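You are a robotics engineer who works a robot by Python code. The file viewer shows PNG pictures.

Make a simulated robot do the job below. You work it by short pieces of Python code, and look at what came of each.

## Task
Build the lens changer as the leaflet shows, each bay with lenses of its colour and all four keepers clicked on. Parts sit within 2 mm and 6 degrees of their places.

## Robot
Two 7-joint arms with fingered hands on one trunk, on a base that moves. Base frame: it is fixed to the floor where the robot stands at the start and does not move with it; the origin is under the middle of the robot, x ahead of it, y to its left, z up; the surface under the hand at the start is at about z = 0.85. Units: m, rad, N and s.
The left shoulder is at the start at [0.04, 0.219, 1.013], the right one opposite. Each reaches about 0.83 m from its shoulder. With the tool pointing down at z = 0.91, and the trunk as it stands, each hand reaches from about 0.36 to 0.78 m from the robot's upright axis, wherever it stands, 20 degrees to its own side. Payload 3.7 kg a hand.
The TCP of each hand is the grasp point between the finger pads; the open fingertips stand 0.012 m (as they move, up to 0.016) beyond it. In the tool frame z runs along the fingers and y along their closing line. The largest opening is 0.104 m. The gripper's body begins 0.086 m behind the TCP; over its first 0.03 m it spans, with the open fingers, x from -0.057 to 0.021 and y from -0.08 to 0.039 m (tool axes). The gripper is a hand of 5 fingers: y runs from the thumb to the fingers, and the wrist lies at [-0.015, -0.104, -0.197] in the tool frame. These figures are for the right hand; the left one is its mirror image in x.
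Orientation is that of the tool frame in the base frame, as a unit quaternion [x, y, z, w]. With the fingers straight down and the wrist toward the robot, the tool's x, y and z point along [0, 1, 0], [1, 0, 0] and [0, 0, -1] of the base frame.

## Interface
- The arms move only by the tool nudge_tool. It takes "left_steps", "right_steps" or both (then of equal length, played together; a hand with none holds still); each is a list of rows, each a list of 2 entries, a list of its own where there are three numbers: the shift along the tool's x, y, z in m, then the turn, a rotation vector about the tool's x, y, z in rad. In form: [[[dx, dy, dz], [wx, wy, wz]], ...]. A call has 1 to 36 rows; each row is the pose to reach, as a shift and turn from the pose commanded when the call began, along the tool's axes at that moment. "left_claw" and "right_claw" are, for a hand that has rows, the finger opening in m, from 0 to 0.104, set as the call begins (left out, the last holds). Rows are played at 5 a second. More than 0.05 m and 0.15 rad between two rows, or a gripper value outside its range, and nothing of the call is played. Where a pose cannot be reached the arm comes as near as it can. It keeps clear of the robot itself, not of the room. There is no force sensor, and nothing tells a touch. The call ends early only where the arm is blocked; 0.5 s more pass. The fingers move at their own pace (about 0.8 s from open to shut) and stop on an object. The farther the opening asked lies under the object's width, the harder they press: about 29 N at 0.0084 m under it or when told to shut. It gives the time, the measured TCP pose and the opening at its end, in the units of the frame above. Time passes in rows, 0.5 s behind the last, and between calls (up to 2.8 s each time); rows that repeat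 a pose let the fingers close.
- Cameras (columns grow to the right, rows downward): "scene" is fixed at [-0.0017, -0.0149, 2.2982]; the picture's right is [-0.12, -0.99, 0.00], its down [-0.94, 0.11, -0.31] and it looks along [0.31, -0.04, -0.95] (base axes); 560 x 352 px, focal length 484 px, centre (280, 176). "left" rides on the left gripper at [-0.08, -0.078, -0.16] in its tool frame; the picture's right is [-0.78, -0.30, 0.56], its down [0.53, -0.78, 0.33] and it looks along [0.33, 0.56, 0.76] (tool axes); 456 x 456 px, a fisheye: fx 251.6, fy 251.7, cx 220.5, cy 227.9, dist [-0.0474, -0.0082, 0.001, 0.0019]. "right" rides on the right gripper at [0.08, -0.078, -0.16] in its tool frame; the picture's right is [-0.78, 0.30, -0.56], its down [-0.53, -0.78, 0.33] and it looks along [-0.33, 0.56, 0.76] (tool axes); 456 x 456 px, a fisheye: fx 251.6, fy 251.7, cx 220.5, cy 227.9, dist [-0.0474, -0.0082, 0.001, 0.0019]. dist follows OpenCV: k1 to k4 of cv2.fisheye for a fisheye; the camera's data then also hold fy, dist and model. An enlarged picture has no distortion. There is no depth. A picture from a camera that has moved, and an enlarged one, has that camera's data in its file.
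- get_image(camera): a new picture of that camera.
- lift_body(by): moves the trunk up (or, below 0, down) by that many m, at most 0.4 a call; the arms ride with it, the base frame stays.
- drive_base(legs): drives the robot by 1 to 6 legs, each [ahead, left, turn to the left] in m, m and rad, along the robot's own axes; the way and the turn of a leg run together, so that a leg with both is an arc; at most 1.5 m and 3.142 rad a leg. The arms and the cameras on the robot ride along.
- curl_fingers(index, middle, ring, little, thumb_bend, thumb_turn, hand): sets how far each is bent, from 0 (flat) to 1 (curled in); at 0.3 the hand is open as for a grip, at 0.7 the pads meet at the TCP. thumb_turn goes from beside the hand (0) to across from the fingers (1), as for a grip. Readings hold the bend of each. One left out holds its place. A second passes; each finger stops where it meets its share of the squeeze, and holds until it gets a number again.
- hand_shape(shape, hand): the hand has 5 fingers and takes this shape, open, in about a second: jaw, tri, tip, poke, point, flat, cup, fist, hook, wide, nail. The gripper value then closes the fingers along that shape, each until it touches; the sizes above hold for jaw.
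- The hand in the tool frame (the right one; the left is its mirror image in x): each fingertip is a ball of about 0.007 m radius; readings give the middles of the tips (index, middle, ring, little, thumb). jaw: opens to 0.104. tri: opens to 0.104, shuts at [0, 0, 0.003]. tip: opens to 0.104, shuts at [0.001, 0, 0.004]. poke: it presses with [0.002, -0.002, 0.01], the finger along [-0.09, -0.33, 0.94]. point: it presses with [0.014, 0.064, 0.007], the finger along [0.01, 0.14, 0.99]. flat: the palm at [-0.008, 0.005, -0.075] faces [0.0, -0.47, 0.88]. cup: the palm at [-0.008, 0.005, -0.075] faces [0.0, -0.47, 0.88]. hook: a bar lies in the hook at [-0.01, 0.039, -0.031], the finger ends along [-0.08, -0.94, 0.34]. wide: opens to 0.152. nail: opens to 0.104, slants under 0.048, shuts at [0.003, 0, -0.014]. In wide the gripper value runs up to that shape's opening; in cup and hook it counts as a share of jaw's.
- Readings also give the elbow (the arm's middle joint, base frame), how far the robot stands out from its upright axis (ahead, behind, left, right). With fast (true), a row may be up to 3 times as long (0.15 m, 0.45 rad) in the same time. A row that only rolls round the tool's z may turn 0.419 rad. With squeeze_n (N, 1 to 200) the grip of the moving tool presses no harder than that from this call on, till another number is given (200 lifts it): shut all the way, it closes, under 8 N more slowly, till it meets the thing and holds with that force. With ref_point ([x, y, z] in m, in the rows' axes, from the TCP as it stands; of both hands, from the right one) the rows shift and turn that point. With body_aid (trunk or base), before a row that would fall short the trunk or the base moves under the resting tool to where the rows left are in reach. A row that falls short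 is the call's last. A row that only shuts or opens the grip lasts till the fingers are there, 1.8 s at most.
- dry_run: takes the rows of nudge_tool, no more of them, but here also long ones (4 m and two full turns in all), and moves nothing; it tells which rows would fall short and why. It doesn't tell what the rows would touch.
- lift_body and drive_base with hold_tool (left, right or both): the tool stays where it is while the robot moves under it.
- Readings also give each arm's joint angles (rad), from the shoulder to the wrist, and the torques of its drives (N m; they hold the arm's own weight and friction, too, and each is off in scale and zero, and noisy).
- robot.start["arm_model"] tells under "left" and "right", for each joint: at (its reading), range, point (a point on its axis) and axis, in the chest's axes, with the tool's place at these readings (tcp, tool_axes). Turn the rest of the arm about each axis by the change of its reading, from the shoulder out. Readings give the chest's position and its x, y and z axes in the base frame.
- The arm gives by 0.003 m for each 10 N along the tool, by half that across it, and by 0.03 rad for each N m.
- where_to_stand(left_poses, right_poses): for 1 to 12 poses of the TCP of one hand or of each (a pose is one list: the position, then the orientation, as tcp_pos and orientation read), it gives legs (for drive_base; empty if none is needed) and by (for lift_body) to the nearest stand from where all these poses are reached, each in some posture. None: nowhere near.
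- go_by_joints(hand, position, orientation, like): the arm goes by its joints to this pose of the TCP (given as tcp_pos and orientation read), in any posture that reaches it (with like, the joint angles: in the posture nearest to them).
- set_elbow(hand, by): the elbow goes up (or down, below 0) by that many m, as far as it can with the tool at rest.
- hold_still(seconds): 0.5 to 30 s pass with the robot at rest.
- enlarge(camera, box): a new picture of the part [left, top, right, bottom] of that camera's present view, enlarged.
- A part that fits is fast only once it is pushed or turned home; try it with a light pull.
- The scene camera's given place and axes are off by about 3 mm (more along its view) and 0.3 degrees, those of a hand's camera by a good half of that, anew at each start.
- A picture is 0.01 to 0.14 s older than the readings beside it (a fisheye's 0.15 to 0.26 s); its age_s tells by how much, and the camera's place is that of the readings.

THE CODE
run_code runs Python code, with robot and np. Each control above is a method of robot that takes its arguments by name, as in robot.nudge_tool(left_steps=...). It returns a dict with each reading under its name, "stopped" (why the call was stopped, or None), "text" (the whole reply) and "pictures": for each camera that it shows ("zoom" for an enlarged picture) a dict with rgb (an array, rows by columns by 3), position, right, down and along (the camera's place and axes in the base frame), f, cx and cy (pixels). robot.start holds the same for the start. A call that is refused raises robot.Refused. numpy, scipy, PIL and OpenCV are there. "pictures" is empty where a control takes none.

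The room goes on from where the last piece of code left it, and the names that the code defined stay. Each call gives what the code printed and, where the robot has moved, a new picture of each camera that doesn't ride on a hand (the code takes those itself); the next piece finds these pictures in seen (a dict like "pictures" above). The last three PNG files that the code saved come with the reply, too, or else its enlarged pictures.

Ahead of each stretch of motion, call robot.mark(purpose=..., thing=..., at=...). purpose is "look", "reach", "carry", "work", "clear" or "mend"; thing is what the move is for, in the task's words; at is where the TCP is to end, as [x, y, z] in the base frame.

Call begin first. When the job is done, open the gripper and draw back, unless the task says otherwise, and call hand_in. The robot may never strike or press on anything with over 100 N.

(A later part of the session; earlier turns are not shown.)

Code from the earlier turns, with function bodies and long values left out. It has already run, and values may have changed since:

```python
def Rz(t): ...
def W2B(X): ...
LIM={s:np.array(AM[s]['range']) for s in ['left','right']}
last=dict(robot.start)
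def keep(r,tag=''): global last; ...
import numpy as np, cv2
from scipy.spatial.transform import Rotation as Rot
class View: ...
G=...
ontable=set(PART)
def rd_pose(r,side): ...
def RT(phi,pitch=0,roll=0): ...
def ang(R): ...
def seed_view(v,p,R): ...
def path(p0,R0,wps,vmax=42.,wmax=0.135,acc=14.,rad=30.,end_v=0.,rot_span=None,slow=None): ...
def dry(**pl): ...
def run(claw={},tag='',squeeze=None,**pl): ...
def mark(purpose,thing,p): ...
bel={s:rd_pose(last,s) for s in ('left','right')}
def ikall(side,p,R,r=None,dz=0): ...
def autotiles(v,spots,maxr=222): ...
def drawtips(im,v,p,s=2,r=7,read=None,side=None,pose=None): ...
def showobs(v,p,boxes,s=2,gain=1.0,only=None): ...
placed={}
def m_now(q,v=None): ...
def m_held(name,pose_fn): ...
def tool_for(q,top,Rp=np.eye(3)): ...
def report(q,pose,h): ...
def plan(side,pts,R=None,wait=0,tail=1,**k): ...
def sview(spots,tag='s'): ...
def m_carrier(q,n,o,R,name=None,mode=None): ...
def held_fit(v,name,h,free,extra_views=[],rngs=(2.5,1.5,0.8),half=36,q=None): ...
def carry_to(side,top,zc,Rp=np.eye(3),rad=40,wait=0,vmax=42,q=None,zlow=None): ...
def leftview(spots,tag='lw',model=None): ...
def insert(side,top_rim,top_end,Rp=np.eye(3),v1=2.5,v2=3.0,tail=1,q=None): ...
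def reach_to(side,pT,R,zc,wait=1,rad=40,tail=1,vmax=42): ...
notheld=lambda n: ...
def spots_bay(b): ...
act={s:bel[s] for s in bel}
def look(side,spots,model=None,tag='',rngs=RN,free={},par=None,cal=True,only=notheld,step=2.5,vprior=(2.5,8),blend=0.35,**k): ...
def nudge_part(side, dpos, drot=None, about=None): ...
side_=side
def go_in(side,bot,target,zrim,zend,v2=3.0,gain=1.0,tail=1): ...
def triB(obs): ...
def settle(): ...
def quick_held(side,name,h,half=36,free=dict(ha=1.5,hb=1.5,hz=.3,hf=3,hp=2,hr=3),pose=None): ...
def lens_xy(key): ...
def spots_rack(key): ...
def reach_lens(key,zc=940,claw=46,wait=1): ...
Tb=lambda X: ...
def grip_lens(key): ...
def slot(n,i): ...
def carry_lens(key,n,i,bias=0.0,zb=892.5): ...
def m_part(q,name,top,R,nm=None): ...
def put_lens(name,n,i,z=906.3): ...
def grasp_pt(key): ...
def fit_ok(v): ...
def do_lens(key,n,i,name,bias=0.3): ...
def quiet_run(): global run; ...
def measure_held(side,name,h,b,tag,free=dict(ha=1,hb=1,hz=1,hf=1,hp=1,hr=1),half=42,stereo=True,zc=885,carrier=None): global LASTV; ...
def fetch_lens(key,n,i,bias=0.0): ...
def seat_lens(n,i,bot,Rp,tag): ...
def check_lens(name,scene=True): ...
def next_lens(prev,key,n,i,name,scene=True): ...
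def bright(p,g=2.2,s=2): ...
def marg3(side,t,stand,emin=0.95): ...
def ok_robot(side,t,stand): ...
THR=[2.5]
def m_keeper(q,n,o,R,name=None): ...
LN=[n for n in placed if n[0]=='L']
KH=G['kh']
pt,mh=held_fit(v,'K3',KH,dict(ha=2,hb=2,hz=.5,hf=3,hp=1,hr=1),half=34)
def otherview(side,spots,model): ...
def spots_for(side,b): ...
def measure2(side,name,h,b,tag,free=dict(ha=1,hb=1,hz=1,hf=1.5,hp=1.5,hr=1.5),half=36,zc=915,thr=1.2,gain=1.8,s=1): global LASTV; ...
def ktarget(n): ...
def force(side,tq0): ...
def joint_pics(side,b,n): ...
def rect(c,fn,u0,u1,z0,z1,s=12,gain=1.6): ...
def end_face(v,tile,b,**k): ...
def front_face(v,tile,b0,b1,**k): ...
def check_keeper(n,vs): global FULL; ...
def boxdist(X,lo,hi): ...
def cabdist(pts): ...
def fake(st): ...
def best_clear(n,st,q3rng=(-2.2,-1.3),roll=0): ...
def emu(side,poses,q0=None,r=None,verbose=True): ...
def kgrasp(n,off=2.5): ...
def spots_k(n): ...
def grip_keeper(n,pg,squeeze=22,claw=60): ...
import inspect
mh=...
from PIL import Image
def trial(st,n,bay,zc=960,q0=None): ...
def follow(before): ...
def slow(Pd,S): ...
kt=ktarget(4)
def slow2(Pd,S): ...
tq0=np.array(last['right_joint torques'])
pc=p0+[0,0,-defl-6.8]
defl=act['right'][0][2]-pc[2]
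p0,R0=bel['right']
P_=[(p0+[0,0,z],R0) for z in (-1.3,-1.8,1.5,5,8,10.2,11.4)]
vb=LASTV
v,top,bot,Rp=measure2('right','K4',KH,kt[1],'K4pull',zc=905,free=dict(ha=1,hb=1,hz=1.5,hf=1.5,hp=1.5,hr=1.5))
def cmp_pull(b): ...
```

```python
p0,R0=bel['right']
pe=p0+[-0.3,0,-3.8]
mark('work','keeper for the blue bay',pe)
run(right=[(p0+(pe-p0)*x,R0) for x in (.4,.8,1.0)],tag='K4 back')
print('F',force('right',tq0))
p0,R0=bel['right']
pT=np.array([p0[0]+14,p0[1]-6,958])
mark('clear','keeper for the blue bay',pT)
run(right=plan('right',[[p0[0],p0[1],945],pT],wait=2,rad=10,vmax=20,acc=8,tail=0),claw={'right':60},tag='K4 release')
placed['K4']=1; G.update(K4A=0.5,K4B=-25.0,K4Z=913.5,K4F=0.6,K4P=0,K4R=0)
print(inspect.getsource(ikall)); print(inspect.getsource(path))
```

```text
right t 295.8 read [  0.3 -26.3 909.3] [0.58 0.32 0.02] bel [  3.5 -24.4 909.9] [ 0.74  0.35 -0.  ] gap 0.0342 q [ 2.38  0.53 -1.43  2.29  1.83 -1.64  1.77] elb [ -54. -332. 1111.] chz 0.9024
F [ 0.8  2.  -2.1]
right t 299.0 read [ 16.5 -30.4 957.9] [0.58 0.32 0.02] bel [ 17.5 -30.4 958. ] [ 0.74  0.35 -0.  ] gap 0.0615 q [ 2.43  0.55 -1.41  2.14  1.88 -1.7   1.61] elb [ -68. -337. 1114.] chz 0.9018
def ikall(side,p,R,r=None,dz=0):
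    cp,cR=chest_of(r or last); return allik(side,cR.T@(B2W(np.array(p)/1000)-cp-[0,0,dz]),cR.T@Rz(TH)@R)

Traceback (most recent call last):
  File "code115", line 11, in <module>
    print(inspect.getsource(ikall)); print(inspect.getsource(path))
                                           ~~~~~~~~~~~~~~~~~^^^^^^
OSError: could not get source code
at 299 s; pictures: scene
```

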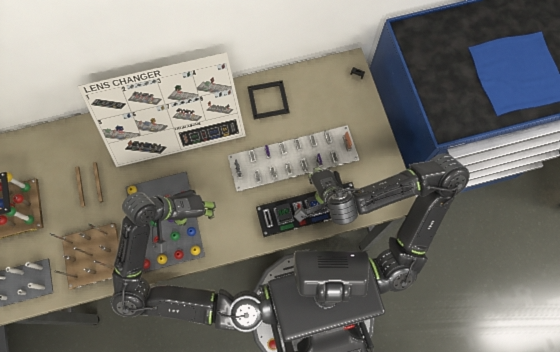

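```python
cur=(-285.1,31.1,0,-0.110)
def summ(o,side='right'): return 'err %.3f marg %.2f cab %3.0f@%d/%d'%(max(x[1] for x in o),min(x[3] for x in o),min(cabdist(x[2]) for x in o),np.argmin([cabdist(x[2]) for x in o]),len(o))
def ride(p,R,s0,s1):
    D=Rz(np.radians(s1[2]-s0[2])); return np.array([s1[0],s1[1],s1[3]*1000])+D@(p-np.array([s0[0],s0[1],s0[3]*1000])),D@R
pg1,R1=kgrasp('K1'); ph1=pg1+[0,0,34]
res=[]
for a0 in (-265,-250,-235):
  for b0 in (31,10,-10):
    for hd in (0,8):
      for dz in (-0.05,0,0.05,0.1):
        st=(a0,b0,hd,dz); p0,R0=ride(*bel['right'],cur,st)
        P_=path(p0,R0,([[pg1[0]-40,pg1[1]+25,min(p0[2],985)],ph1,pg1],R1),rad=30)
        o=emu('right',P_,r=fake(st),verbose=False)
        e=max(x[1] for x in o)
        if e<0.002: print(st,summ(o),'q4 %.2f'%min(x[0][3] for x in o),'elb',o[-1][2][3].round(0),'endcab',cabdist(o[-1][2]),'leg',round(np.hypot(a0+75,b0+290)))
```

```text
(-265, 31, 0, 0) err 0.000 marg 0.18 cab  26@12/17 q4 0.22 elb [  71. -298. 1041.] endcab 42.0 leg 373
(-265, 31, 0, 0.05) err 0.000 marg 0.31 cab  42@13/17 q4 0.34 elb [  65. -315. 1063.] endcab 42.0 leg 373
(-265, 31, 0, 0.1) err 0.000 marg 0.27 cab  43@16/17 q4 0.30 elb [  67. -309. 1088.] endcab 43.0 leg 373
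(-265, 31, 8, -0.05) err 0.000 marg 0.32 cab -23@16/17 q4 0.61 elb [  68. -352. 1003.] endcab -23.0 leg 373
(-265, 31, 8, 0) err 0.000 marg 0.32 cab -13@16/17 q4 0.72 elb [  62. -364. 1031.] endcab -13.0 leg 373
(-265, 31, 8, 0.05) err 0.000 marg 0.32 cab  11@16/17 q4 0.75 elb [  59. -369. 1061.] endcab 11.0 leg 373
(-265, 31, 8, 0.1) err 0.000 marg 0.32 cab  40@17/18 q4 0.74 elb [  59. -367. 1091.] endcab 40.0 leg 373
(-265, 10, 0, -0.05) err 0.001 marg 0.06 cab   7@11/16 q4 0.09 elb [  75. -295. 1019.] endcab 35.0 leg 355
(-265, 10, 0, 0) err 0.000 marg 0.32 cab   7@15/16 q4 0.43 elb [  63. -338. 1035.] endcab 7.0 leg 355
(-265, 10, 0, 0.05) err 0.000 marg 0.32 cab  21@16/17 q4 0.49 elb [  60. -346. 1060.] endcab 21.0 leg 355
(-265, 10, 0, 0.1) err 0.000 marg 0.32 cab  43@16/17 q4 0.46 elb [  61. -343. 1086.] endcab 43.0 leg 355
(-265, 10, 8, -0.05) err 0.000 marg 0.32 cab -42@16/17 q4 0.70 elb [  67. -374. 1002.] endcab -42.0 leg 355
(-265, 10, 8, 0) err 0.000 marg 0.32 cab -23@16/17 q4 0.79 elb [  62. -385. 1030.] endcab -23.0 leg 355
(-265, 10, 8, 0.05) err 0.000 marg 0.32 cab   6@16/17 q4 0.82 elb [  59. -390. 1060.] endcab 6.0 leg 355
(-265, 10, 8, 0.1) err 0.000 marg 0.32 cab  36@16/17 q4 0.81 elb [  60. -388. 1091.] endcab 36.0 leg 355
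(-265, -10, 0, -0.05) err 0.000 marg 0.32 cab -11@15/16 q4 0.37 elb [  67. -342. 1011.] endcab -11.0 leg 338
(-265, -10, 0, 0) err 0.000 marg 0.32 cab -11@15/16 q4 0.53 elb [  62. -362. 1033.] endcab -11.0 leg 338
(-265, -10, 0, 0.05) err 0.000 marg 0.32 cab   9@15/16 q4 0.57 elb [  59. -369. 1059.] endcab 9.0 leg 338
(-265, -10, 0, 0.1) err 0.000 marg 0.32 cab  35@16/17 q4 0.55 elb [  59. -366. 1085.] endcab 35.0 leg 338
(-265, -10, 8, -0.05) err 0.000 marg 0.32 cab -53@16/17 q4 0.76 elb [  68. -393. 1001.] endcab -53.0 leg 338
(-265, -10, 8, 0) err 0.000 marg 0.32 cab -25@16/17 q4 0.85 elb [  63. -404. 1030.] endcab -25.0 leg 338
(-265, -10, 8, 0.05) err 0.000 marg 0.32 cab   5@16/17 q4 0.88 elb [  61. -408. 1060.] endcab 5.0 leg 338
(-265, -10, 8, 0.1) err 0.000 marg 0.32 cab  36@16/17 q4 0.86 elb [  61. -406. 1091.] endcab 36.0 leg 338
(-250, 31, 0, -0.05) err 0.000 marg 0.32 cab  -2@15/16 q4 0.43 elb [  69. -330. 1009.] endcab -2.0 leg 366
(-250, 31, 0, 0) err 0.000 marg 0.32 cab  -2@15/16 q4 0.57 elb [  63. -348. 1032.] endcab -2.0 leg 366
(-250, 31, 0, 0.05) err 0.000 marg 0.32 cab  16@16/17 q4 0.61 elb [  60. -354. 1059.] endcab 16.0 leg 366
(-250, 31, 0, 0.1) err 0.000 marg 0.32 cab  41@16/17 q4 0.60 elb [  60. -351. 1086.] endcab 41.0 leg 366
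(-250, 31, 8, -0.05) err 0.000 marg 0.31 cab -43@16/17 q4 0.78 elb [  68. -374. 1000.] endcab -43.0 leg 366
(-250, 31, 8, 0) err 0.000 marg 0.32 cab -23@16/17 q4 0.86 elb [  62. -384. 1030.] endcab -23.0 leg 366
(-250, 31, 8, 0.05) err 0.000 marg 0.32 cab   7@16/17 q4 0.89 elb [  59. -388. 1062.] endcab 7.0 leg 366
(-250, 31, 8, 0.1) err 0.000 marg 0.31 cab  39@17/18 q4 0.88 elb [  60. -386. 1093.] endcab 39.0 leg 366
(-250, 10, 0, -0.05) err 0.000 marg 0.32 cab -26@15/16 q4 0.55 elb [  67. -357. 1006.] endcab -26.0 leg 347
(-250, 10, 0, 0) err 0.000 marg 0.32 cab -17@15/16 q4 0.66 elb [  62. -371. 1031.] endcab -17.0 leg 347
(-250, 10, 0, 0.05) err 0.000 marg 0.32 cab   6@15/16 q4 0.69 elb [  59. -376. 1058.] endcab 6.0 leg 347
(-250, 10, 0, 0.1) err 0.000 marg 0.32 cab  34@16/17 q4 0.68 elb [  59. -374. 1085.] endcab 34.0 leg 347
(-250, 10, 8, -0.05) err 0.000 marg 0.32 cab -55@16/17 q4 0.84 elb [  68. -394.  999.] endcab -55.0 leg 347
(-250, 10, 8, 0) err 0.000 marg 0.32 cab -25@16/17 q4 0.92 elb [  63. -403. 1030.] endcab -25.0 leg 347
(-250, 10, 8, 0.05) err 0.000 marg 0.32 cab   6@16/17 q4 0.95 elb [  61. -407. 1061.] endcab 6.0 leg 347
(-250, 10, 8, 0.1) err 0.000 marg 0.32 cab  38@16/17 q4 0.94 elb [  61. -405. 1093.] endcab 38.0 leg 347
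(-250, -10, 0, -0.05) err 0.000 marg 0.32 cab -43@15/16 q4 0.62 elb [  67. -378. 1004.] endcab -43.0 leg 330
(-250, -10, 0, 0) err 0.000 marg 0.32 cab -24@15/16 q4 0.72 elb [  62. -390. 1030.] endcab -24.0 leg 330
(-250, -10, 0, 0.05) err 0.000 marg 0.32 cab   2@15/16 q4 0.75 elb [  60. -395. 1057.] endcab 2.0 leg 330
(-250, -10, 0, 0.1) err 0.000 marg 0.32 cab  30@16/17 q4 0.74 elb [  60. -393. 1085.] endcab 30.0 leg 330
(-250, -10, 8, -0.05) err 0.000 marg 0.32 cab -56@15/16 q4 0.90 elb [  70. -412.  999.] endcab -56.0 leg 330
(-250, -10, 8, 0) err 0.000 marg 0.32 cab -26@15/16 q4 0.97 elb [  65. -421. 1029.] endcab -26.0 leg 330
(-250, -10, 8, 0.05) err 0.000 marg 0.32 cab   6@16/17 q4 1.00 elb [  63. -424. 1061.] endcab 6.0 leg 330
(-250, -10, 8, 0.1) err 0.000 marg 0.32 cab  38@16/17 q4 0.98 elb [  63. -423. 1093.] endcab 38.0 leg 330
(-235, 31, 0, -0.05) err 0.000 marg 0.32 cab -31@15/16 q4 0.65 elb [  67. -361. 1003.] endcab -31.0 leg 359
(-235, 31, 0, 0) err 0.000 marg 0.32 cab -19@15/16 q4 0.75 elb [  62. -372. 1029.] endcab -19.0 leg 359
(-235, 31, 0, 0.05) err 0.000 marg 0.32 cab   6@15/16 q4 0.78 elb [  59. -377. 1058.] endcab 6.0 leg 359
(-235, 31, 0, 0.1) err 0.000 marg 0.32 cab  34@16/17 q4 0.77 elb [  59. -375. 1087.] endcab 34.0 leg 359
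(-235, 31, 8, -0.05) err 0.000 marg 0.31 cab -55@16/17 q4 0.91 elb [  69. -391.  998.] endcab -55.0 leg 359
(-235, 31, 8, 0) err 0.000 marg 0.32 cab -26@16/17 q4 0.98 elb [  63. -399. 1029.] endcab -26.0 leg 359
(-235, 31, 8, 0.05) err 0.000 marg 0.32 cab   8@16/17 q4 1.00 elb [  60. -403. 1063.] endcab 8.0 leg 359
(-235, 31, 8, 0.1) err 0.000 marg 0.30 cab  41@16/17 q4 0.99 elb [  61. -401. 1096.] endcab 41.0 leg 359
(-235, 10, 0, -0.05) err 0.000 marg 0.32 cab -47@15/16 q4 0.73 elb [  67. -382. 1002.] endcab -47.0 leg 340
(-235, 10, 0, 0) err 0.000 marg 0.32 cab -26@15/16 q4 0.81 elb [  62. -393. 1029.] endcab -26.0 leg 340
(-235, 10, 0, 0.05) err 0.000 marg 0.32 cab   3@15/16 q4 0.84 elb [  60. -397. 1057.] endcab 3.0 leg 340
(-235, 10, 0, 0.1) err 0.000 marg 0.32 cab  32@16/17 q4 0.83 elb [  60. -395. 1086.] endcab 32.0 leg 340
(-235, 10, 8, -0.05) err 0.000 marg 0.32 cab -58@15/16 q4 0.96 elb [  70. -410.  997.] endcab -58.0 leg 340
(-235, 10, 8, 0) err 0.000 marg 0.32 cab -26@15/16 q4 1.03 elb [  65. -418. 1029.] endcab -26.0 leg 340
(-235, 10, 8, 0.05) err 0.000 marg 0.32 cab   8@16/17 q4 1.06 elb [  62. -421. 1063.] endcab 8.0 leg 340
(-235, 10, 8, 0.1) err 0.000 marg 0.31 cab  41@16/17 q4 1.05 elb [  63. -420. 1096.] endcab 41.0 leg 340
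(-235, -10, 0, -0.05) err 0.000 marg 0.32 cab -54@15/16 q4 0.79 elb [  69. -400. 1001.] endcab -54.0 leg 322
(-235, -10, 0, 0) err 0.000 marg 0.32 cab -27@15/16 q4 0.87 elb [  64. -410. 1028.] endcab -27.0 leg 322
(-235, -10, 0, 0.05) err 0.000 marg 0.32 cab   2@15/16 q4 0.89 elb [  62. -414. 1057.] endcab 2.0 leg 322
(-235, -10, 0, 0.1) err 0.000 marg 0.32 cab  31@15/16 q4 0.88 elb [  61. -413. 1086.] endcab 31.0 leg 322
(-235, -10, 8, -0.05) err 0.000 marg 0.32 cab -58@15/16 q4 1.01 elb [  73. -427.  997.] endcab -58.0 leg 322
(-235, -10, 8, 0) err 0.000 marg 0.32 cab -26@15/16 q4 1.08 elb [  68. -435. 1029.] endcab -26.0 leg 322
(-235, -10, 8, 0.05) err 0.000 marg 0.32 cab   8@15/16 q4 1.10 elb [  66. -438. 1063.] endcab 8.0 leg 322
(-235, -10, 8, 0.1) err 0.000 marg 0.31 cab  41@16/17 q4 1.09 elb [  66. -437. 1096.] endcab 41.0 leg 322
at 299 s; pictures: none, as the robot has not moved
```

```python
S1=(-245,31,0,0.11)
p0,R0=ride(*bel['right'],cur,S1)
P_=path(p0,R0,([[pg1[0]-45,pg1[1]+30,985],ph1,pg1],R1),rad=30)
o1=emu('right',P_,r=fake(S1),verbose=False); print(summ(o1),o1[-1][0].round(2))
kt1=ktarget(1); pK=np.r_[kt1+[2.8,0],909]
print('zp',G['zp'],G['zr'],G['pw'],G['pt'],{k:round(v,2) for k,v in G.items() if k[0]=='p' or k[0]=='e'})
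for S2 in [(-245,31,0,0.11),(-300,31,0,0.11),(-340,31,0,0.11),(-380,31,0,0.11),(-245,31,0,-0.11),(-285,31,0,-0.11),(-310,31,0,-0.11),(-340,31,0,-0.11),(-340,31,0,-0.05),(-340,31,0,0)]:
    # retract with the trunk up to a via pose, then ride to S2
    via=np.array([pK[0]+(S1[0]-S2[0])+40,pK[1]-20,965+(S1[3]-S2[3])*1000])
    Pa=path(pg1,R1,([[pg1[0]-15,pg1[1]+10,960],via],RT(0)))
    oa=emu('right',Pa,q0=o1[-1][0],r=fake(S1),verbose=False)
    p2,R2=ride(via,RT(0),S1,S2)
    Pb=path(p2,R2,([[pK[0],pK[1],955],pK],RT(0)))
    ob=emu('right',Pb,q0=oa[-1][0],r=fake(S2),verbose=False)
    pp=np.array([178,-178,906.]); pq=np.array([3,128,889.])
    Pc=path(pK,RT(0),([[pK[0],pK[1],960],[pp[0],pp[1],960],pp,[pp[0],pp[1],975],[pq[0],pq[1],975],pq],RT(0)))
    oc=emu('right',Pc,q0=ob[-1][0],r=fake(S2),verbose=False)
    print(S2,'|',summ(oa),'|',summ(ob),ob[-1][0].round(2),'|',summ(oc),oc[-1][0].round(2))
print(LIM['right'].round(2).tolist())
```

```text
err 0.000 marg 0.32 cab  43@16/17 [ 1.45  0.64 -1.47  0.65  2.02 -1.12 -1.01]
zp 908.9844887401472 858.5225898000014 21.844499822781053 3.381761860491044 {'eh': 17.71, 'pitch': 10.99, 'ew': 8.11, 'ea': 26.58, 'pw': 21.84, 'pt': 3.38, 'pb': 177.95}
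(-245, 31, 0, 0.11) | err 0.000 marg 0.02 cab  46@0/17 | err 0.002 marg 0.00 cab 214@0/8 [ 1.81  0.03 -1.76  2.51  1.16 -1.78  2.49] | err 0.024 marg 0.00 cab 123@11/29 [ 1.82 -0.26 -1.79  2.18  1.19 -1.7   2.46]
(-300, 31, 0, 0.11) | err 0.000 marg 0.16 cab  46@0/16 | err 0.000 marg 0.10 cab 192@0/8 [ 1.78  0.18 -1.79  2.41  1.07 -1.7   2.24] | err 0.000 marg 0.09 cab 135@11/29 [ 1.78 -0.14 -1.81  2.09  1.11 -1.64  2.27]
(-340, 31, 0, 0.11) | err 0.000 marg 0.27 cab  46@0/16 | err 0.000 marg 0.20 cab 183@7/8 [ 1.78  0.26 -1.8   2.31  1.03 -1.62  2.09] | err 0.000 marg 0.20 cab 144@11/29 [ 1.77 -0.08 -1.83  2.01  1.07 -1.58  2.14]
(-380, 31, 0, 0.11) | err 0.000 marg 0.40 cab  46@0/15 | err 0.000 marg 0.31 cab 186@7/8 [ 1.78  0.3  -1.81  2.2   1.01 -1.54  1.96] | err 0.000 marg 0.31 cab 152@11/29 [ 1.76 -0.03 -1.84  1.91  1.05 -1.51  2.02]
(-245, 31, 0, -0.11) | err 0.000 marg 0.33 cab  46@0/18 | err 0.000 marg 0.28 cab 138@0/8 [ 2.5   0.31 -1.42  2.23  1.93 -1.58  1.94] | err 0.000 marg 0.30 cab  22@11/29 [ 2.48 -0.02 -1.47  1.99  1.85 -1.55  2.03]
(-285, 31, 0, -0.11) | err 0.000 marg 0.35 cab  46@0/17 | err 0.000 marg 0.34 cab 140@0/8 [ 2.43  0.34 -1.48  2.17  1.83 -1.59  1.85] | err 0.000 marg 0.33 cab  42@12/29 [ 2.41  0.01 -1.52  1.94  1.77 -1.55  1.93]
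(-310, 31, 0, -0.11) | err 0.000 marg 0.36 cab  46@0/17 | err 0.000 marg 0.36 cab 145@0/8 [ 2.39  0.35 -1.51  2.13  1.77 -1.58  1.78] | err 0.000 marg 0.34 cab  55@11/29 [ 2.37  0.02 -1.55  1.89  1.72 -1.55  1.87]
(-340, 31, 0, -0.11) | err 0.000 marg 0.38 cab  46@0/17 | err 0.000 marg 0.38 cab 154@0/8 [ 2.35  0.36 -1.55  2.06  1.71 -1.57  1.71] | err 0.000 marg 0.36 cab  71@11/29 [ 2.33  0.03 -1.58  1.83  1.68 -1.54  1.8 ]
(-340, 31, 0, -0.05) | err 0.000 marg 0.43 cab  46@0/16 | err 0.000 marg 0.33 cab 165@0/8 [ 2.23  0.34 -1.6   2.18  1.57 -1.54  1.85] | err 0.000 marg 0.34 cab  92@11/29 [ 2.21  0.01 -1.63  1.93  1.54 -1.51  1.93]
(-340, 31, 0, 0) | err 0.000 marg 0.39 cab  46@0/16 | err 0.000 marg 0.26 cab 175@0/8 [ 2.11  0.31 -1.66  2.26  1.42 -1.54  1.96] | err 0.000 marg 0.27 cab 113@12/29 [ 2.09 -0.03 -1.69  1.99  1.41 -1.52  2.03]
[[-1.15, 2.97], [-0.4, 2.57], [-2.57, 2.57], [0.03, 2.51], [-2.86, 2.86], [-2.01, 2.01], [-3.0, 3.0]]
at 299 s; pictures: none, as the robot has not moved
```

```python
pl0,Rl0=bel['left']
q=np.array(last['left_joint angles'])
for dz in np.linspace(-0.11,0.11,12):
    o=emu('left',[(pl0,Rl0)],q0=q,r=fake((cur[0],cur[1],0,dz)),verbose=False); q=o[-1][0]
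print('left held, trunk up:',q.round(2),o[-1][1],o[-1][3],o[-1][2][3].round(0))
for S2,qq in [((-340,31,0,0.11),q),((-360,31,0,0.11),q),((-340,0,0,0.11),q),((-340,31,0,-0.11),np.array(last['left_joint angles']))]:
    p2=pl0+[S2[0]-cur[0],S2[1]-cur[1],0]
    pp=np.array([178,178,906.]); pq=np.array([3,-128,889.])
    Pc=path(p2,Rl0,([[pp[0],pp[1],962],pp],RT(0)))
    oc=emu('left',Pc,q0=qq,r=fake(S2),verbose=False)
    Pd=path(pp,RT(0),([[pp[0],pp[1],975],[pq[0],pq[1],975],pq],RT(0)))
    od=emu('left',Pd,q0=oc[-1][0],r=fake(S2),verbose=False)
    print(S2,summ(oc),oc[-1][0].round(2),'|',summ(od),od[-1][0].round(2),od[-1][2][3].round(0),od[-1][2][5].round(0))
print(LIM['left'].round(2).tolist(), last['trunk travel left (down, up)'], last['stands out'])
```

```text
left held, trunk up: [ 1.4   1.54 -1.26  2.1   2.15 -1.3  -0.96] 8.391055165488565e-07 0.41620336523944923 [-215.  568. 1122.]
(-340, 31, 0, 0.11) err 0.000 marg 0.41 cab 551@14/15 [ 1.44  0.76 -1.47  1.94  0.88 -1.37  1.22] | err 0.000 marg 0.11 cab 290@16/17 [ 1.49 -0.23 -1.64  1.77  0.89 -1.8   1.94] [   3.  161. 1098.] [-101. -113. 1086.]
(-360, 31, 0, 0.11) err 0.000 marg 0.42 cab 551@14/15 [ 1.45  0.73 -1.48  1.85  0.9  -1.34  1.18] | err 0.000 marg 0.15 cab 290@16/17 [ 1.5  -0.21 -1.63  1.73  0.88 -1.76  1.89] [ -15.  167. 1098.] [-101. -113. 1086.]
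(-340, 0, 0, 0.11) err 0.000 marg 0.42 cab 551@14/15 [ 1.43  0.84 -1.46  1.95  0.9  -1.33  1.16] | err 0.000 marg 0.10 cab 290@16/17 [ 1.49 -0.14 -1.64  1.89  0.89 -1.82  1.96] [  10.  158. 1096.] [-101. -113. 1086.]
(-340, 31, 0, -0.11) err 0.000 marg 0.18 cab 551@14/15 [ 1.97  0.67 -1.45  1.72  1.38 -1.57  1.03] | err 0.000 marg 0.20 cab 290@16/17 [ 2.16 -0.18 -1.44  1.6   1.52 -1.71  1.77] [ -46.  175. 1077.] [-101. -113. 1086.]
[[-1.15, 2.97], [-0.4, 2.57], [-2.57, 2.57], [0.03, 2.51], [-2.86, 2.86], [-2.01, 2.01], [-3.0, 3.0]] [-0.14, 0.331] [0.382, 0.453, 0.583, 0.433]
at 299 s; pictures: none, as the robot has not moved
```

```python
mark('reach','keeper for the red bay',pg1)
before={s:rd_pose(last,s) for s in ('left','right')}
r=keep(robot.lift_body(by=0.22,hold_tool='left'),'lift K1')
follow(before); print(last['chest position'],last['left_joint angles'],last['right_joint angles'],last['t'])
assert not r['stopped']
before={s:rd_pose(last,s) for s in ('left','right')}
r=keep(robot.drive_base(legs=[[0.039,0,0]]),'drive K1')
follow(before)
print(last['chest position'],last['chest axes'][0],W2B(np.array(last['chest position']))*1000,last['t'])
P_=plan('right',[[pg1[0]-45,pg1[1]+30,985],ph1],R1,rad=45,slow=slow,vmax=42)
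out=emu('right',P_); print([int(cabdist(o[2])) for o in out],[round(o[0][3],2) for o in out])
print([p.round(0).tolist() for p,_ in P_],[round(ang(R)[0]) for _,R in P_])
d=dry(right=P_)
```

```text
left [ 0.8 -0.5 -0.3] [0. 0. 0.] bel [ 36.2 324.1 961.8]
right [ -0.3  -1.  217.7] [-0.08  0.09  0.  ] bel [  17.1  -31.4 1175.7]
[0.0566, -0.1457, 1.1214] [1.417, 1.548, -1.283, 2.105, 2.159, -1.302, -0.963] [2.431, 0.557, -1.407, 2.136, 1.883, -1.695, 1.607] 302.8
left [40.3 -0.3 -0.5] [-0.11  0.12  0.  ] bel [ 76.4 323.7 961.3]
right [40.4  1.3  1.1] [ 0.09  0.08 -0.  ] bel [  57.5  -30.1 1176.8]
[0.0966, -0.1377, 1.1204] [0.9901, 0.1407, -0.002] [-243.476    35.5913 1120.4   ] 304.2
end q [ 1.51  0.65 -1.47  0.67  2.02 -1.17 -0.98] elbow [  59. -359. 1108.] max err 0.0000 min margin 0.32 min cab 59.0 end cab 59.0 min elbow z 1108
[276, 267, 245, 217, 193, 174, 158, 145, 132, 119, 104, 87, 72, 63, 59, 59, 59] [np.float64(2.15), np.float64(2.16), np.float64(2.18), np.float64(2.17), np.float64(2.13), np.float64(2.07), np.float64(1.97), np.float64(1.86), np.float64(1.71), np.float64(1.54), np.float64(1.34), np.float64(1.13), np.float64(0.96), np.float64(0.82), np.float64(0.71), np.float64(0.67), np.float64(0.67)]
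[[63.0, -35.0, 1173.0], [79.0, -46.0, 1163.0], [105.0, -65.0, 1147.0], [134.0, -87.0, 1128.0], [164.0, -109.0, 1110.0], [194.0, -131.0, 1091.0], [224.0, -153.0, 1072.0], [253.0, -175.0, 1054.0], [283.0, -197.0, 1035.0], [313.0, -219.0, 1016.0], [342.0, -241.0, 997.0], [368.0, -259.0, 971.0], [386.0, -271.0, 945.0], [397.0, -279.0, 925.0], [404.0, -284.0, 913.0], [407.0, -285.0, 909.0], [407.0, -285.0, 909.0]] [1, 2, 5, 9, 13, 18, 22, 27, 32, 37, 41, 45, 48, 49, 50, 51, 51]
dry: every row is in reach
right fingertips at the last pose, as now bent (base frame): [[0.795, -0.327, 0.905], [0.81, -0.338, 0.905], [0.801, -0.383, 0.965], [0.809, -0.391, 0.971], [0.763, -0.397, 0.906]]
at 304 s; pictures: scene
```

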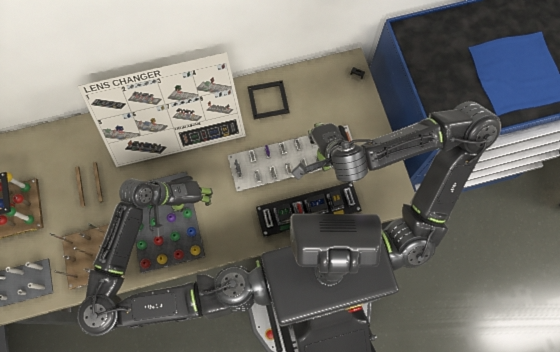

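```python
mark('reach','keeper for the red bay',pg1)
run(right=P_,claw={'right':60},tag='R above K1'); settle()
def spots_k(n): return [([G[n+'a'],G[n+'b'],866],30),([406,-287,866],36),([215,-160,875],45),([220,-60,870],50)]
v=look('right',spots_k('K1'),tag='aK1')
side_(*[showobs(v,t,m_now(G),1,gain=1.5) for t in v.tiles[:3]]).save('a.png')
Image.fromarray(robot.get_image(camera='right')['pictures']['right']['rgb']).resize((912,912)).save('b.png')
```

```text
right t 308.5 read [ 404.8 -286.5  910. ] [50.24  0.22 -0.06] bel [ 407.2 -285.4  908.7] [50.53 -0.    0.  ] gap 0.0614 q [ 1.5   0.66 -1.44  0.7   1.97 -1.17 -0.94] elb [  54. -369. 1107.] chz 1.1232
right aK1 n 171 of 206 med|e| 0.06 in.4 1.00 d [ 3.07  2.07 -1.17  2.64 -0.52 -1.35]
vis [ 405.86 -285.89  910.14] [50.36  0.14  0.02] vis-bel [-1.35 -0.48  1.4 ] [-0.09  0.1  -0.17]
at 309 s; pictures: scene, a.png, b.png
```

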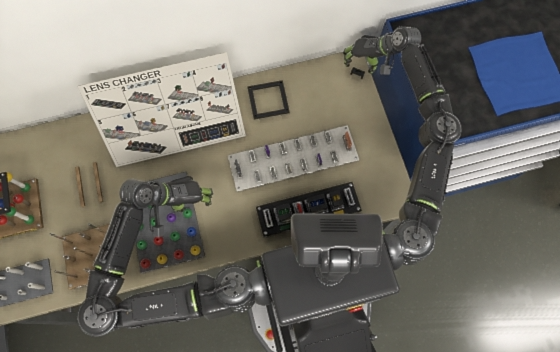

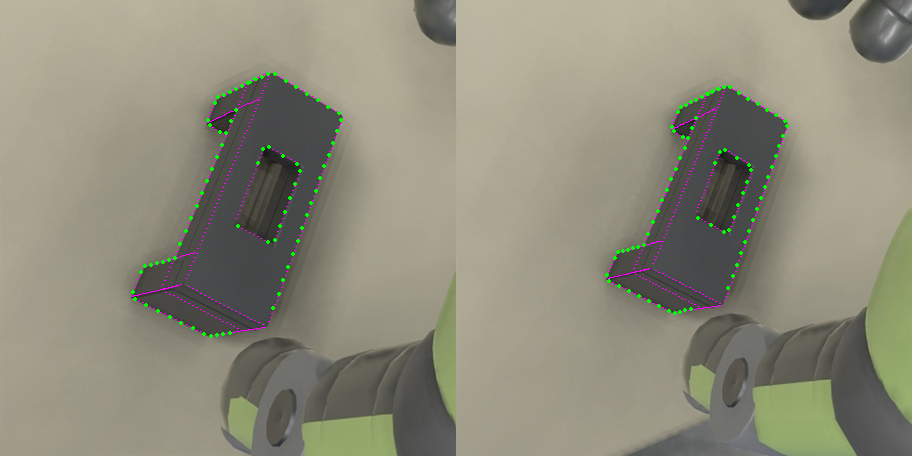

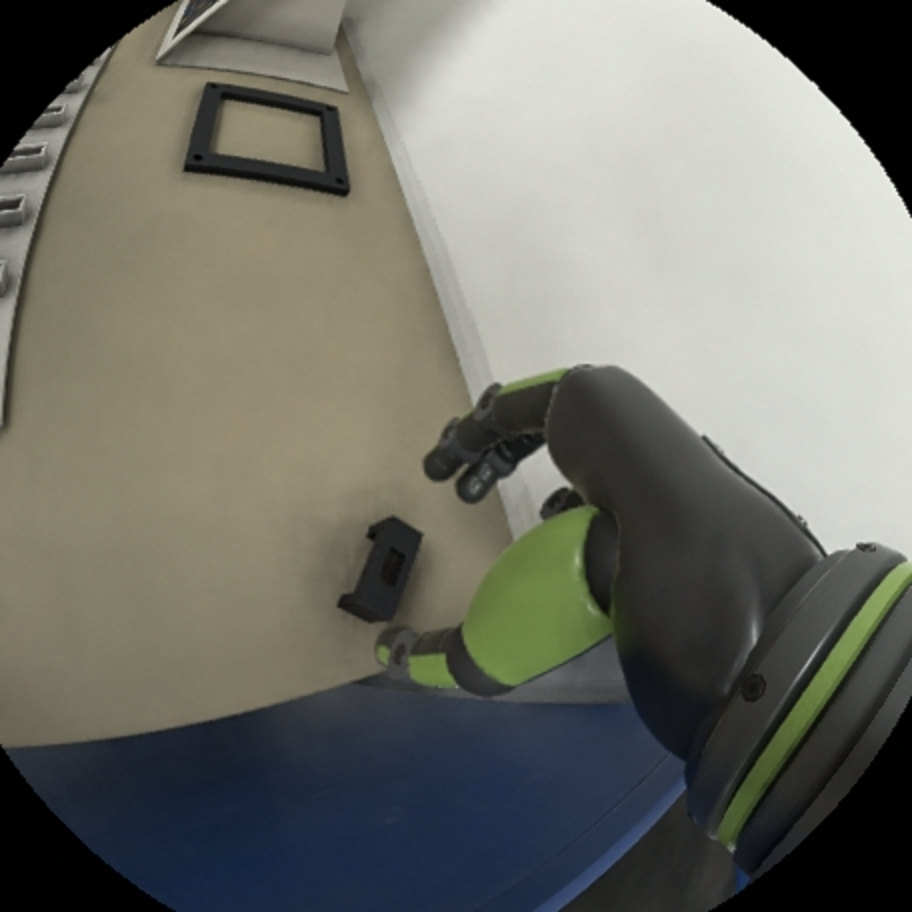

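```python
pg1c=pg1+0.2*R1[:,0]
run(right=plan('right',[pg1c],vmax=11,acc=6,tail=1),tag='R at K1')
v=look('right',spots_k('K1')[:1],tag='atK1')
p,R=act['right']; rel=R.T@(np.array([G['K1a'],G['K1b'],G['zt']+KH])-p); print('keeper top in tool',rel.round(2))
drawtips(showobs(v,v.tiles[0],m_now(G),1,gain=1.6),v,v.tiles[0],1).save('a.png')
assert abs(rel[0]+0.2)<1.2 and abs(rel[1]+2.6)<2
r=run(right=[bel['right']],claw={'right':0},squeeze=20,tag='R grip K1'); print(r['right_fingertips'],r['right_finger_gap'])
ontable.discard('K1'); G.update(ha=-2.6,hb=0,hz=G['zt']+KH-act['right'][0][2],hf=0,hp=0,hr=0)
v2=View('right','gK1'); seed_view(v2,*bel['right']); v2.d=v.d.copy(); autotiles(v2,spots_k('K1')[:1])
THR[0]=1.2; pt,mh=held_fit(v2,'K1',KH,dict(ha=2,hb=2,hz=.5,hf=3,hp=1,hr=1),half=30); THR[0]=2.5
drawtips(showobs(v2,pt,mh(G,v2),1,gain=1.8),v2,pt,1).save('b.png')
```

```text
right t 310.3 read [ 405.4 -284.7  873.5] [50.24  0.22 -0.06] bel [ 407.1 -285.3  874.7] [50.47  0.05  0.01] gap 0.0614 q [ 1.43  0.64 -1.41  0.68  1.97 -1.12 -0.98] elb [  58. -363. 1088.] chz 1.1232
right atK1 n 85 of 99 med|e| 0.07 in.4 1.00 d [ 2.26  1.9   0.85  4.18 -2.04  2.25]
vis [ 406.57 -283.89  877.46] [50.46  0.    0.  ] vis-bel [-0.48  1.39  2.72] [ 0.03 -0.03 -0.02]
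keeper top in tool [-1.46 -3.26 -0.28]
Traceback (most recent call last):
  File "code122", line 6, in <module>
    assert abs(rel[0]+0.2)<1.2 and abs(rel[1]+2.6)<2
           ^^^^^^^^^^^^^^^^^^^^^^^^^^^^^^^^^^^^^^^^^
AssertionError
at 310 s; pictures: scene, a.png
```

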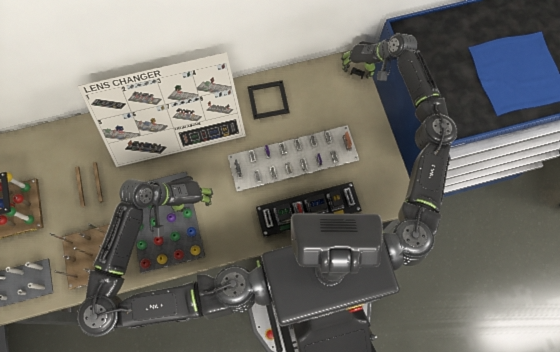

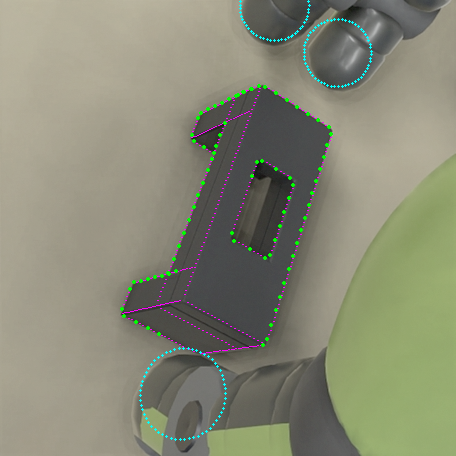

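```python
bel['right']=(pg1c.copy(),bel['right'][1])
v=look('right',spots_k('K1')[:1],tag='atK1b')
p,R=act['right']; rel=R.T@(np.array([G['K1a'],G['K1b'],G['zt']+KH])-p); print('keeper top in tool',rel.round(2))
drawtips(showobs(v,v.tiles[0],m_now(G),1,gain=1.6),v,v.tiles[0],1).save('a.png'); print(last['right_fingertips'])
```

```text
right atK1b n 84 of 99 med|e| 0.07 in.4 1.00 d [ 2.24  1.86  0.8   4.39 -2.28  2.24]
vis [ 406.58 -283.89  877.43] [50.46 -0.01  0.  ] vis-bel [-0.47  1.39  2.69] [ 0.03 -0.03 -0.01]
keeper top in tool [-1.45 -3.27 -0.31]
[[0.0089, 0.038, 0.0036], [-0.0084, 0.0373, 0.0038], [-0.024, -0.0069, -0.0557], [-0.0365, -0.0084, -0.0618], [0.0, -0.0376, 0.0029]]
at 310 s; pictures: a.png
```

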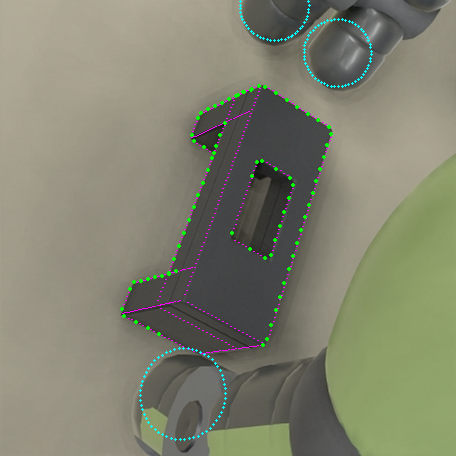

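```python
p,R=bel['right']; pc_=p+R@[-0.7,-1.0,1.2]
r=run(right=[(pc_,R),(pc_,R)],claw={'right':0},squeeze=20,tag='R grip K1'); print(r['right_fingertips'],r['right_finger_gap'])
settle()
ontable.discard('K1'); G.update(ha=-2.6,hb=0,hz=2.5,hf=0,hp=0,hr=0)
# tool pose from the reading plus the usual offset
pr,Rr=rd_pose(last,'right'); bel['right']=(pr+[1.7,0.6,1.6],bel['right'][1]); act['right']=bel['right']
v2=View('right','gK1'); seed_view(v2,*bel['right']); autotiles(v2,spots_k('K1')[:1])
THR[0]=1.2; pt,mh=held_fit(v2,'K1',KH,dict(ha=2,hb=2,hz=2,hf=3,hp=1,hr=1),half=30); THR[0]=2.5
drawtips(showobs(v2,pt,mh(G,v2),1,gain=1.8),v2,pt,1).save('b.png'); print(last['right_fingertips'],last['right_finger_gap'])
```

```text
right t 311.2 read [ 405.2 -286.1  872.4] [50.24  0.22 -0.06] bel [ 406.5 -285.1  876.2] [50.46  0.02  0.  ] gap 0.0434 q [ 1.42  0.65 -1.41  0.68  1.97 -1.13 -0.99] elb [  55. -362. 1090.] chz 1.1232
[[0.009, 0.0294, 0.0038], [-0.0089, 0.0279, 0.0034], [-0.024, -0.0069, -0.0557], [-0.0365, -0.0084, -0.0618], [0.0, -0.0296, 0.0025]] 0.0434
right gK1 n 248 of 258 med|e| 0.05 in.4 0.97 d [ 4.12  1.23 -1.79  6.   -2.46  1.03]
ha=-3.60(0.26) hb=-1.15(0.30) hz=2.75(0.53) hf=0.06(0.24) hp=-0.50(0.33) hr=0.07(0.36)
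part top [ 405.45 -289.07  876.65] bottom [ 405.55 -288.9   852.91] ypr [50.52 -0.48  0.08]
[[0.0089, 0.0252, 0.0048], [-0.0095, 0.0254, 0.0046], [-0.0259, -0.007, -0.057], [-0.0357, -0.008, -0.0637], [-0.0003, -0.0287, 0.0031]] 0.0393
at 312 s; pictures: scene, b.png
```

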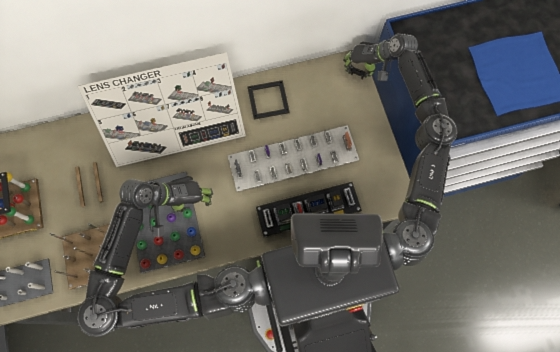

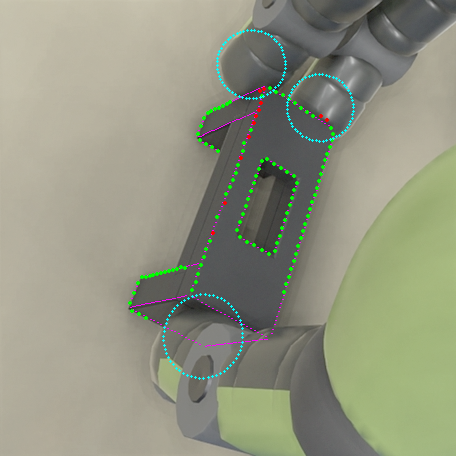

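```python
r=robot.get_image(camera='right'); print({k:r[k] for k in r if k in('t','right_finger_gap','right_fingertips','right_tcp_pos','right_bend')})
v2=View('right','gK1b'); seed_view(v2,*bel['right']); autotiles(v2,spots_k('K1')[:1])
THR[0]=1.2; pt,mh=held_fit(v2,'K1',KH,dict(ha=2,hb=2,hz=2,hf=3,hp=1,hr=1),half=30); THR[0]=2.5
drawtips(showobs(v2,pt,mh(G,v2),2,gain=1.8),v2,pt,2).save('b.png')
```

```text
{}
right gK1b n 248 of 258 med|e| 0.05 in.4 0.98 d [ 4.12  1.23 -1.79  6.   -2.46  1.03]
ha=-3.63(0.26) hb=-1.17(0.30) hz=2.79(0.53) hf=0.08(0.24) hp=-0.56(0.33) hr=0.08(0.36)
part top [ 405.44 -289.11  876.69] bottom [ 405.55 -288.91  852.95] ypr [50.54 -0.55  0.09]
at 312 s; pictures: b.png
```

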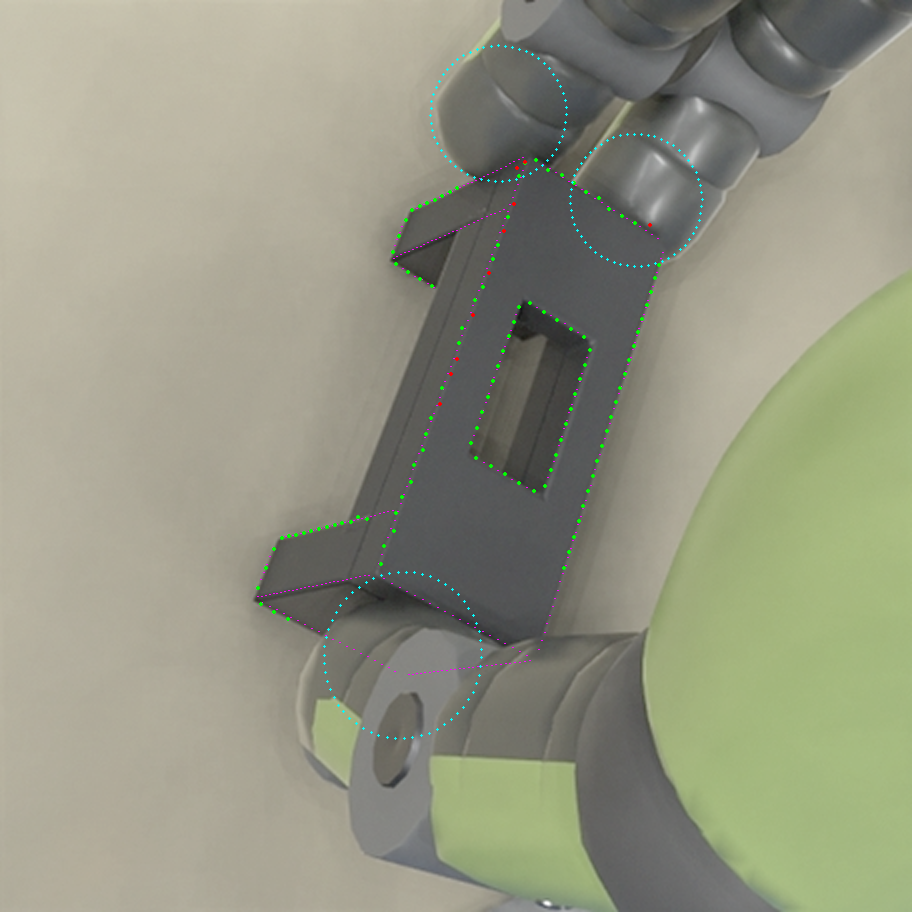

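```python
kt=ktarget(1); topT=np.r_[kt,913.0+KH]
pT,RTt=tool_for(G,topT,np.eye(3)); p0=bel['right'][0]
via=np.array([pT[0]+114,pT[1],955])
Pall=plan('right',[[p0[0]-14,p0[1]+12,958],via],RTt,rad=45,rot_span=(1,2),vmax=42,slow=lambda Pd,S:np.minimum(6+0.9*S,8+0.75*(S[-1]-S)),tail=0)
out=emu('right',Pall); print([int(cabdist(o[2])) for o in out]); print([p.round(0).tolist() for p,_ in Pall])
d=dry(right=Pall); assert 'every row' in d['text']
mark('carry','keeper for the red bay',pT)
run(right=Pall[:2],tag='K1 lift'); print(last['right_fingertips'],last['right_finger_gap'])
v2=View('right','gK1c'); seed_view(v2,*bel['right']); act['right']=bel['right']
THR[0]=1.2; pt,mh=held_fit(v2,'K1',KH,dict(ha=2,hb=2,hz=2,hf=3,hp=2,hr=2),half=30); THR[0]=2.5
drawtips(showobs(v2,pt,mh(G,v2),1,gain=1.8),v2,pt,1).save('b.png')
```

```text
end q [ 1.77  0.31 -1.63  2.25  1.13 -1.68  1.92] elbow [  95. -264. 1185.] max err 0.0000 min margin 0.26 min cab 44.0 end cab 170.0 min elbow z 1092
[44, 50, 61, 70, 76, 85, 95, 102, 107, 110, 114, 125, 141, 156, 166, 170]
[[406.0, -284.0, 881.0], [402.0, -282.0, 900.0], [396.0, -276.0, 929.0], [384.0, -264.0, 950.0], [366.0, -244.0, 958.0], [340.0, -215.0, 957.0], [312.0, -184.0, 957.0], [284.0, -153.0, 957.0], [256.0, -122.0, 957.0], [228.0, -91.0, 956.0], [200.0, -60.0, 956.0], [172.0, -30.0, 956.0], [149.0, -4.0, 955.0], [132.0, 15.0, 955.0], [121.0, 27.0, 955.0], [117.0, 31.0, 955.0]]
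dry: every row is in reach
right fingertips at the last pose, as now bent (base frame): [[0.476, -0.08, 0.949], [0.479, -0.098, 0.949], [0.45, -0.118, 1.01], [0.45, -0.129, 1.016], [0.424, -0.097, 0.95]]
right t 312.6 read [ 399.6 -283.2  899. ] [50.24  0.11 -0.03] bel [ 402.4 -281.8  900.4] [50.46  0.02  0.  ] gap 0.0357 q [ 1.46  0.68 -1.41  0.76  1.94 -1.15 -0.92] elb [  50. -375. 1100.] chz 1.1232
[[0.0089, 0.0252, 0.0048], [-0.0093, 0.0241, 0.0041], [-0.0248, -0.0066, -0.064], [-0.036, -0.0068, -0.0692], [-0.0003, -0.0287, 0.0031]] 0.0357
right gK1c n 116 of 127 med|e| 0.03 in.4 0.97 d [ 3.26  1.57 -0.81  6.34 -1.    2.08]
ha=-3.05(0.35) hb=-1.47(0.39) hz=3.64(0.69) hf=-1.31(0.35) hp=-0.80(0.47) hr=0.69(0.49)
part top [ 401.63 -285.07  904.03] bottom [ 401.62 -284.64  880.29] ypr [49.15 -0.78  0.7 ]
at 313 s; pictures: scene, b.png
```

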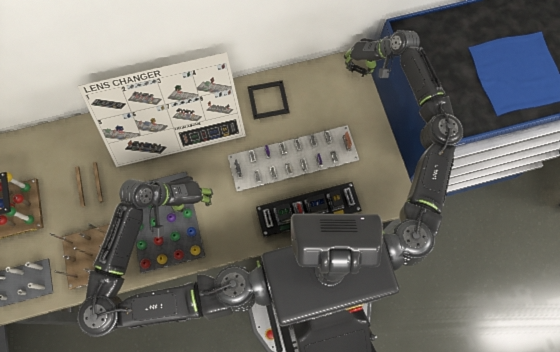

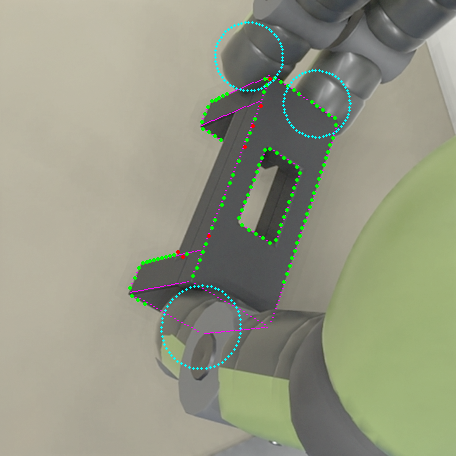

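```python
old={k:G[k] for k in ('ha','hb','hz','hf','hp','hr')}
v2=View('right','gK1d'); seed_view(v2,*bel['right'])
THR[0]=1.2; pt,mh=held_fit(v2,'K1',KH,dict(ha=2,hb=2,hz=2,hf=3,hp=2,hr=2),half=30); THR[0]=2.5
assert abs(G['hf']-old['hf'])<1.0 and abs(G['hb']-old['hb'])<0.8
pT,RTt=tool_for(G,topT,np.eye(3)); p0=bel['right'][0]
via=np.array([pT[0]+114,pT[1],955])
P_=plan('right',[[p0[0]-12,p0[1]+10,956],via],RTt,rad=35,rot_span=(1,2),vmax=42,slow=lambda Pd,S:np.minimum(12+0.9*S,8+0.75*(S[-1]-S)),tail=0)
out=emu('right',P_)
run(right=P_,tag='K1 via'); print(last['right_fingertips'],last['right_finger_gap'])
assert 0.032<last['right_finger_gap']<0.041
before={s:rd_pose(last,s) for s in ('left','right')}
r=keep(robot.drive_base(legs=[[-0.112,0,0]]),'drive back')
follow(before); print(W2B(np.array(last['chest position']))*1000,last['chest axes'][0],last['right_finger_gap'])
P_=plan('right',[pT],RTt,vmax=9,acc=5,tail=0)
run(right=P_,tag='K1 hover'); settle()
v,top,bot,Rp=measure2('right','K1',KH,kt[1],'K1hover',zc=920)
print('kt',kt,'bot',bot.round(2),'err',(bot[:2]-kt).round(2),'rv',(Rot.from_matrix(Rp).as_rotvec()*57.3).round(2))
```

```text
right gK1d n 118 of 128 med|e| 0.04 in.4 0.98 d [ 3.26  1.57 -0.81  6.34 -1.    2.08]
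ha=-3.01(0.33) hb=-1.41(0.37) hz=3.55(0.66) hf=-1.35(0.35) hp=-0.73(0.46) hr=0.74(0.49)
part top [ 401.61 -285.    903.94] bottom [ 401.57 -284.57  880.21] ypr [49.11 -0.72  0.74]
end q [ 1.76  0.32 -1.62  2.24  1.12 -1.68  1.89] elbow [  95. -265. 1182.] max err 0.0000 min margin 0.27 min cab 52.0 end cab 167.0 min elbow z 1103
right t 316.6 read [115.9  30.5 953.6] [ 1.31  0.95 -0.65] bel [116.7  31.3 955. ] [ 1.34  0.75 -0.72] gap 0.0355 q [ 1.79  0.31 -1.64  2.25  1.15 -1.66  1.9 ] elb [  93. -265. 1188.] chz 1.1213
[[0.0089, 0.0252, 0.0048], [-0.0093, 0.0241, 0.0041], [-0.0248, -0.0039, -0.0653], [-0.0375, -0.0051, -0.0714], [-0.0004, -0.0285, 0.0031]] 0.0355
left [-114.2   -0.4    0.2] [-0.   -0.11  0.  ] bel [-37.8 323.4 961.5]
right [-115.     0.1    0.3] [-0.27 -0.39 -0.08] bel [  1.8  31.3 955.3]
[-359.6833   34.008  1120.1   ] [0.9902, 0.1399, 0.0004] 0.0352
right t 319.5 read [  2.3  30.1 930.8] [ 1.22  1.28 -0.79] bel [  2.7  31.3 933.1] [ 1.34  0.75 -0.72] gap 0.0348 q [ 1.75  0.3  -1.68  2.25  1.09 -1.65  1.92] elb [ -14. -264. 1175.] chz 1.1211
right K1hover n 1250 of 1343 med|e| 0.15 in.4 0.92 d [ 3.93 -0.03 -1.34 -0.29 -1.64  2.03]
vis [  4.25  31.88 932.62] [ 1.37  1.3  -0.87] vis-bel [ 1.5   0.63 -0.51] [-0.16  0.55  0.03]
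left ow n 1212 of 1330 med|e| 0.12 in.4 0.92 d [-0.84  2.52  4.04 -2.51 -1.37  2.13]
right K1hover n 274 of 317 med|e| 0.08 in.4 0.96 d [ 3.93 -0.03 -1.34 -0.29 -1.64  2.03]
left ow n 390 of 401 med|e| 0.08 in.4 0.98 d [-0.84  2.52  4.04 -2.51 -1.37  2.13]
ha=-3.01(0.06) hb=-1.40(0.07) hz=3.68(0.06) hf=-0.20(0.16) hp=-0.13(0.15) hr=1.83(0.22)
part top [  1.36  30.46 936.39] bottom [  0.86  30.85 912.66] ypr [1.17 1.16 0.96]
kt [-0.1814 29.8184] bot [  0.86  30.85 912.66] err [1.05 1.03] rv [0.95 1.17 1.16]
at 320 s; pictures: scene, a.png
```

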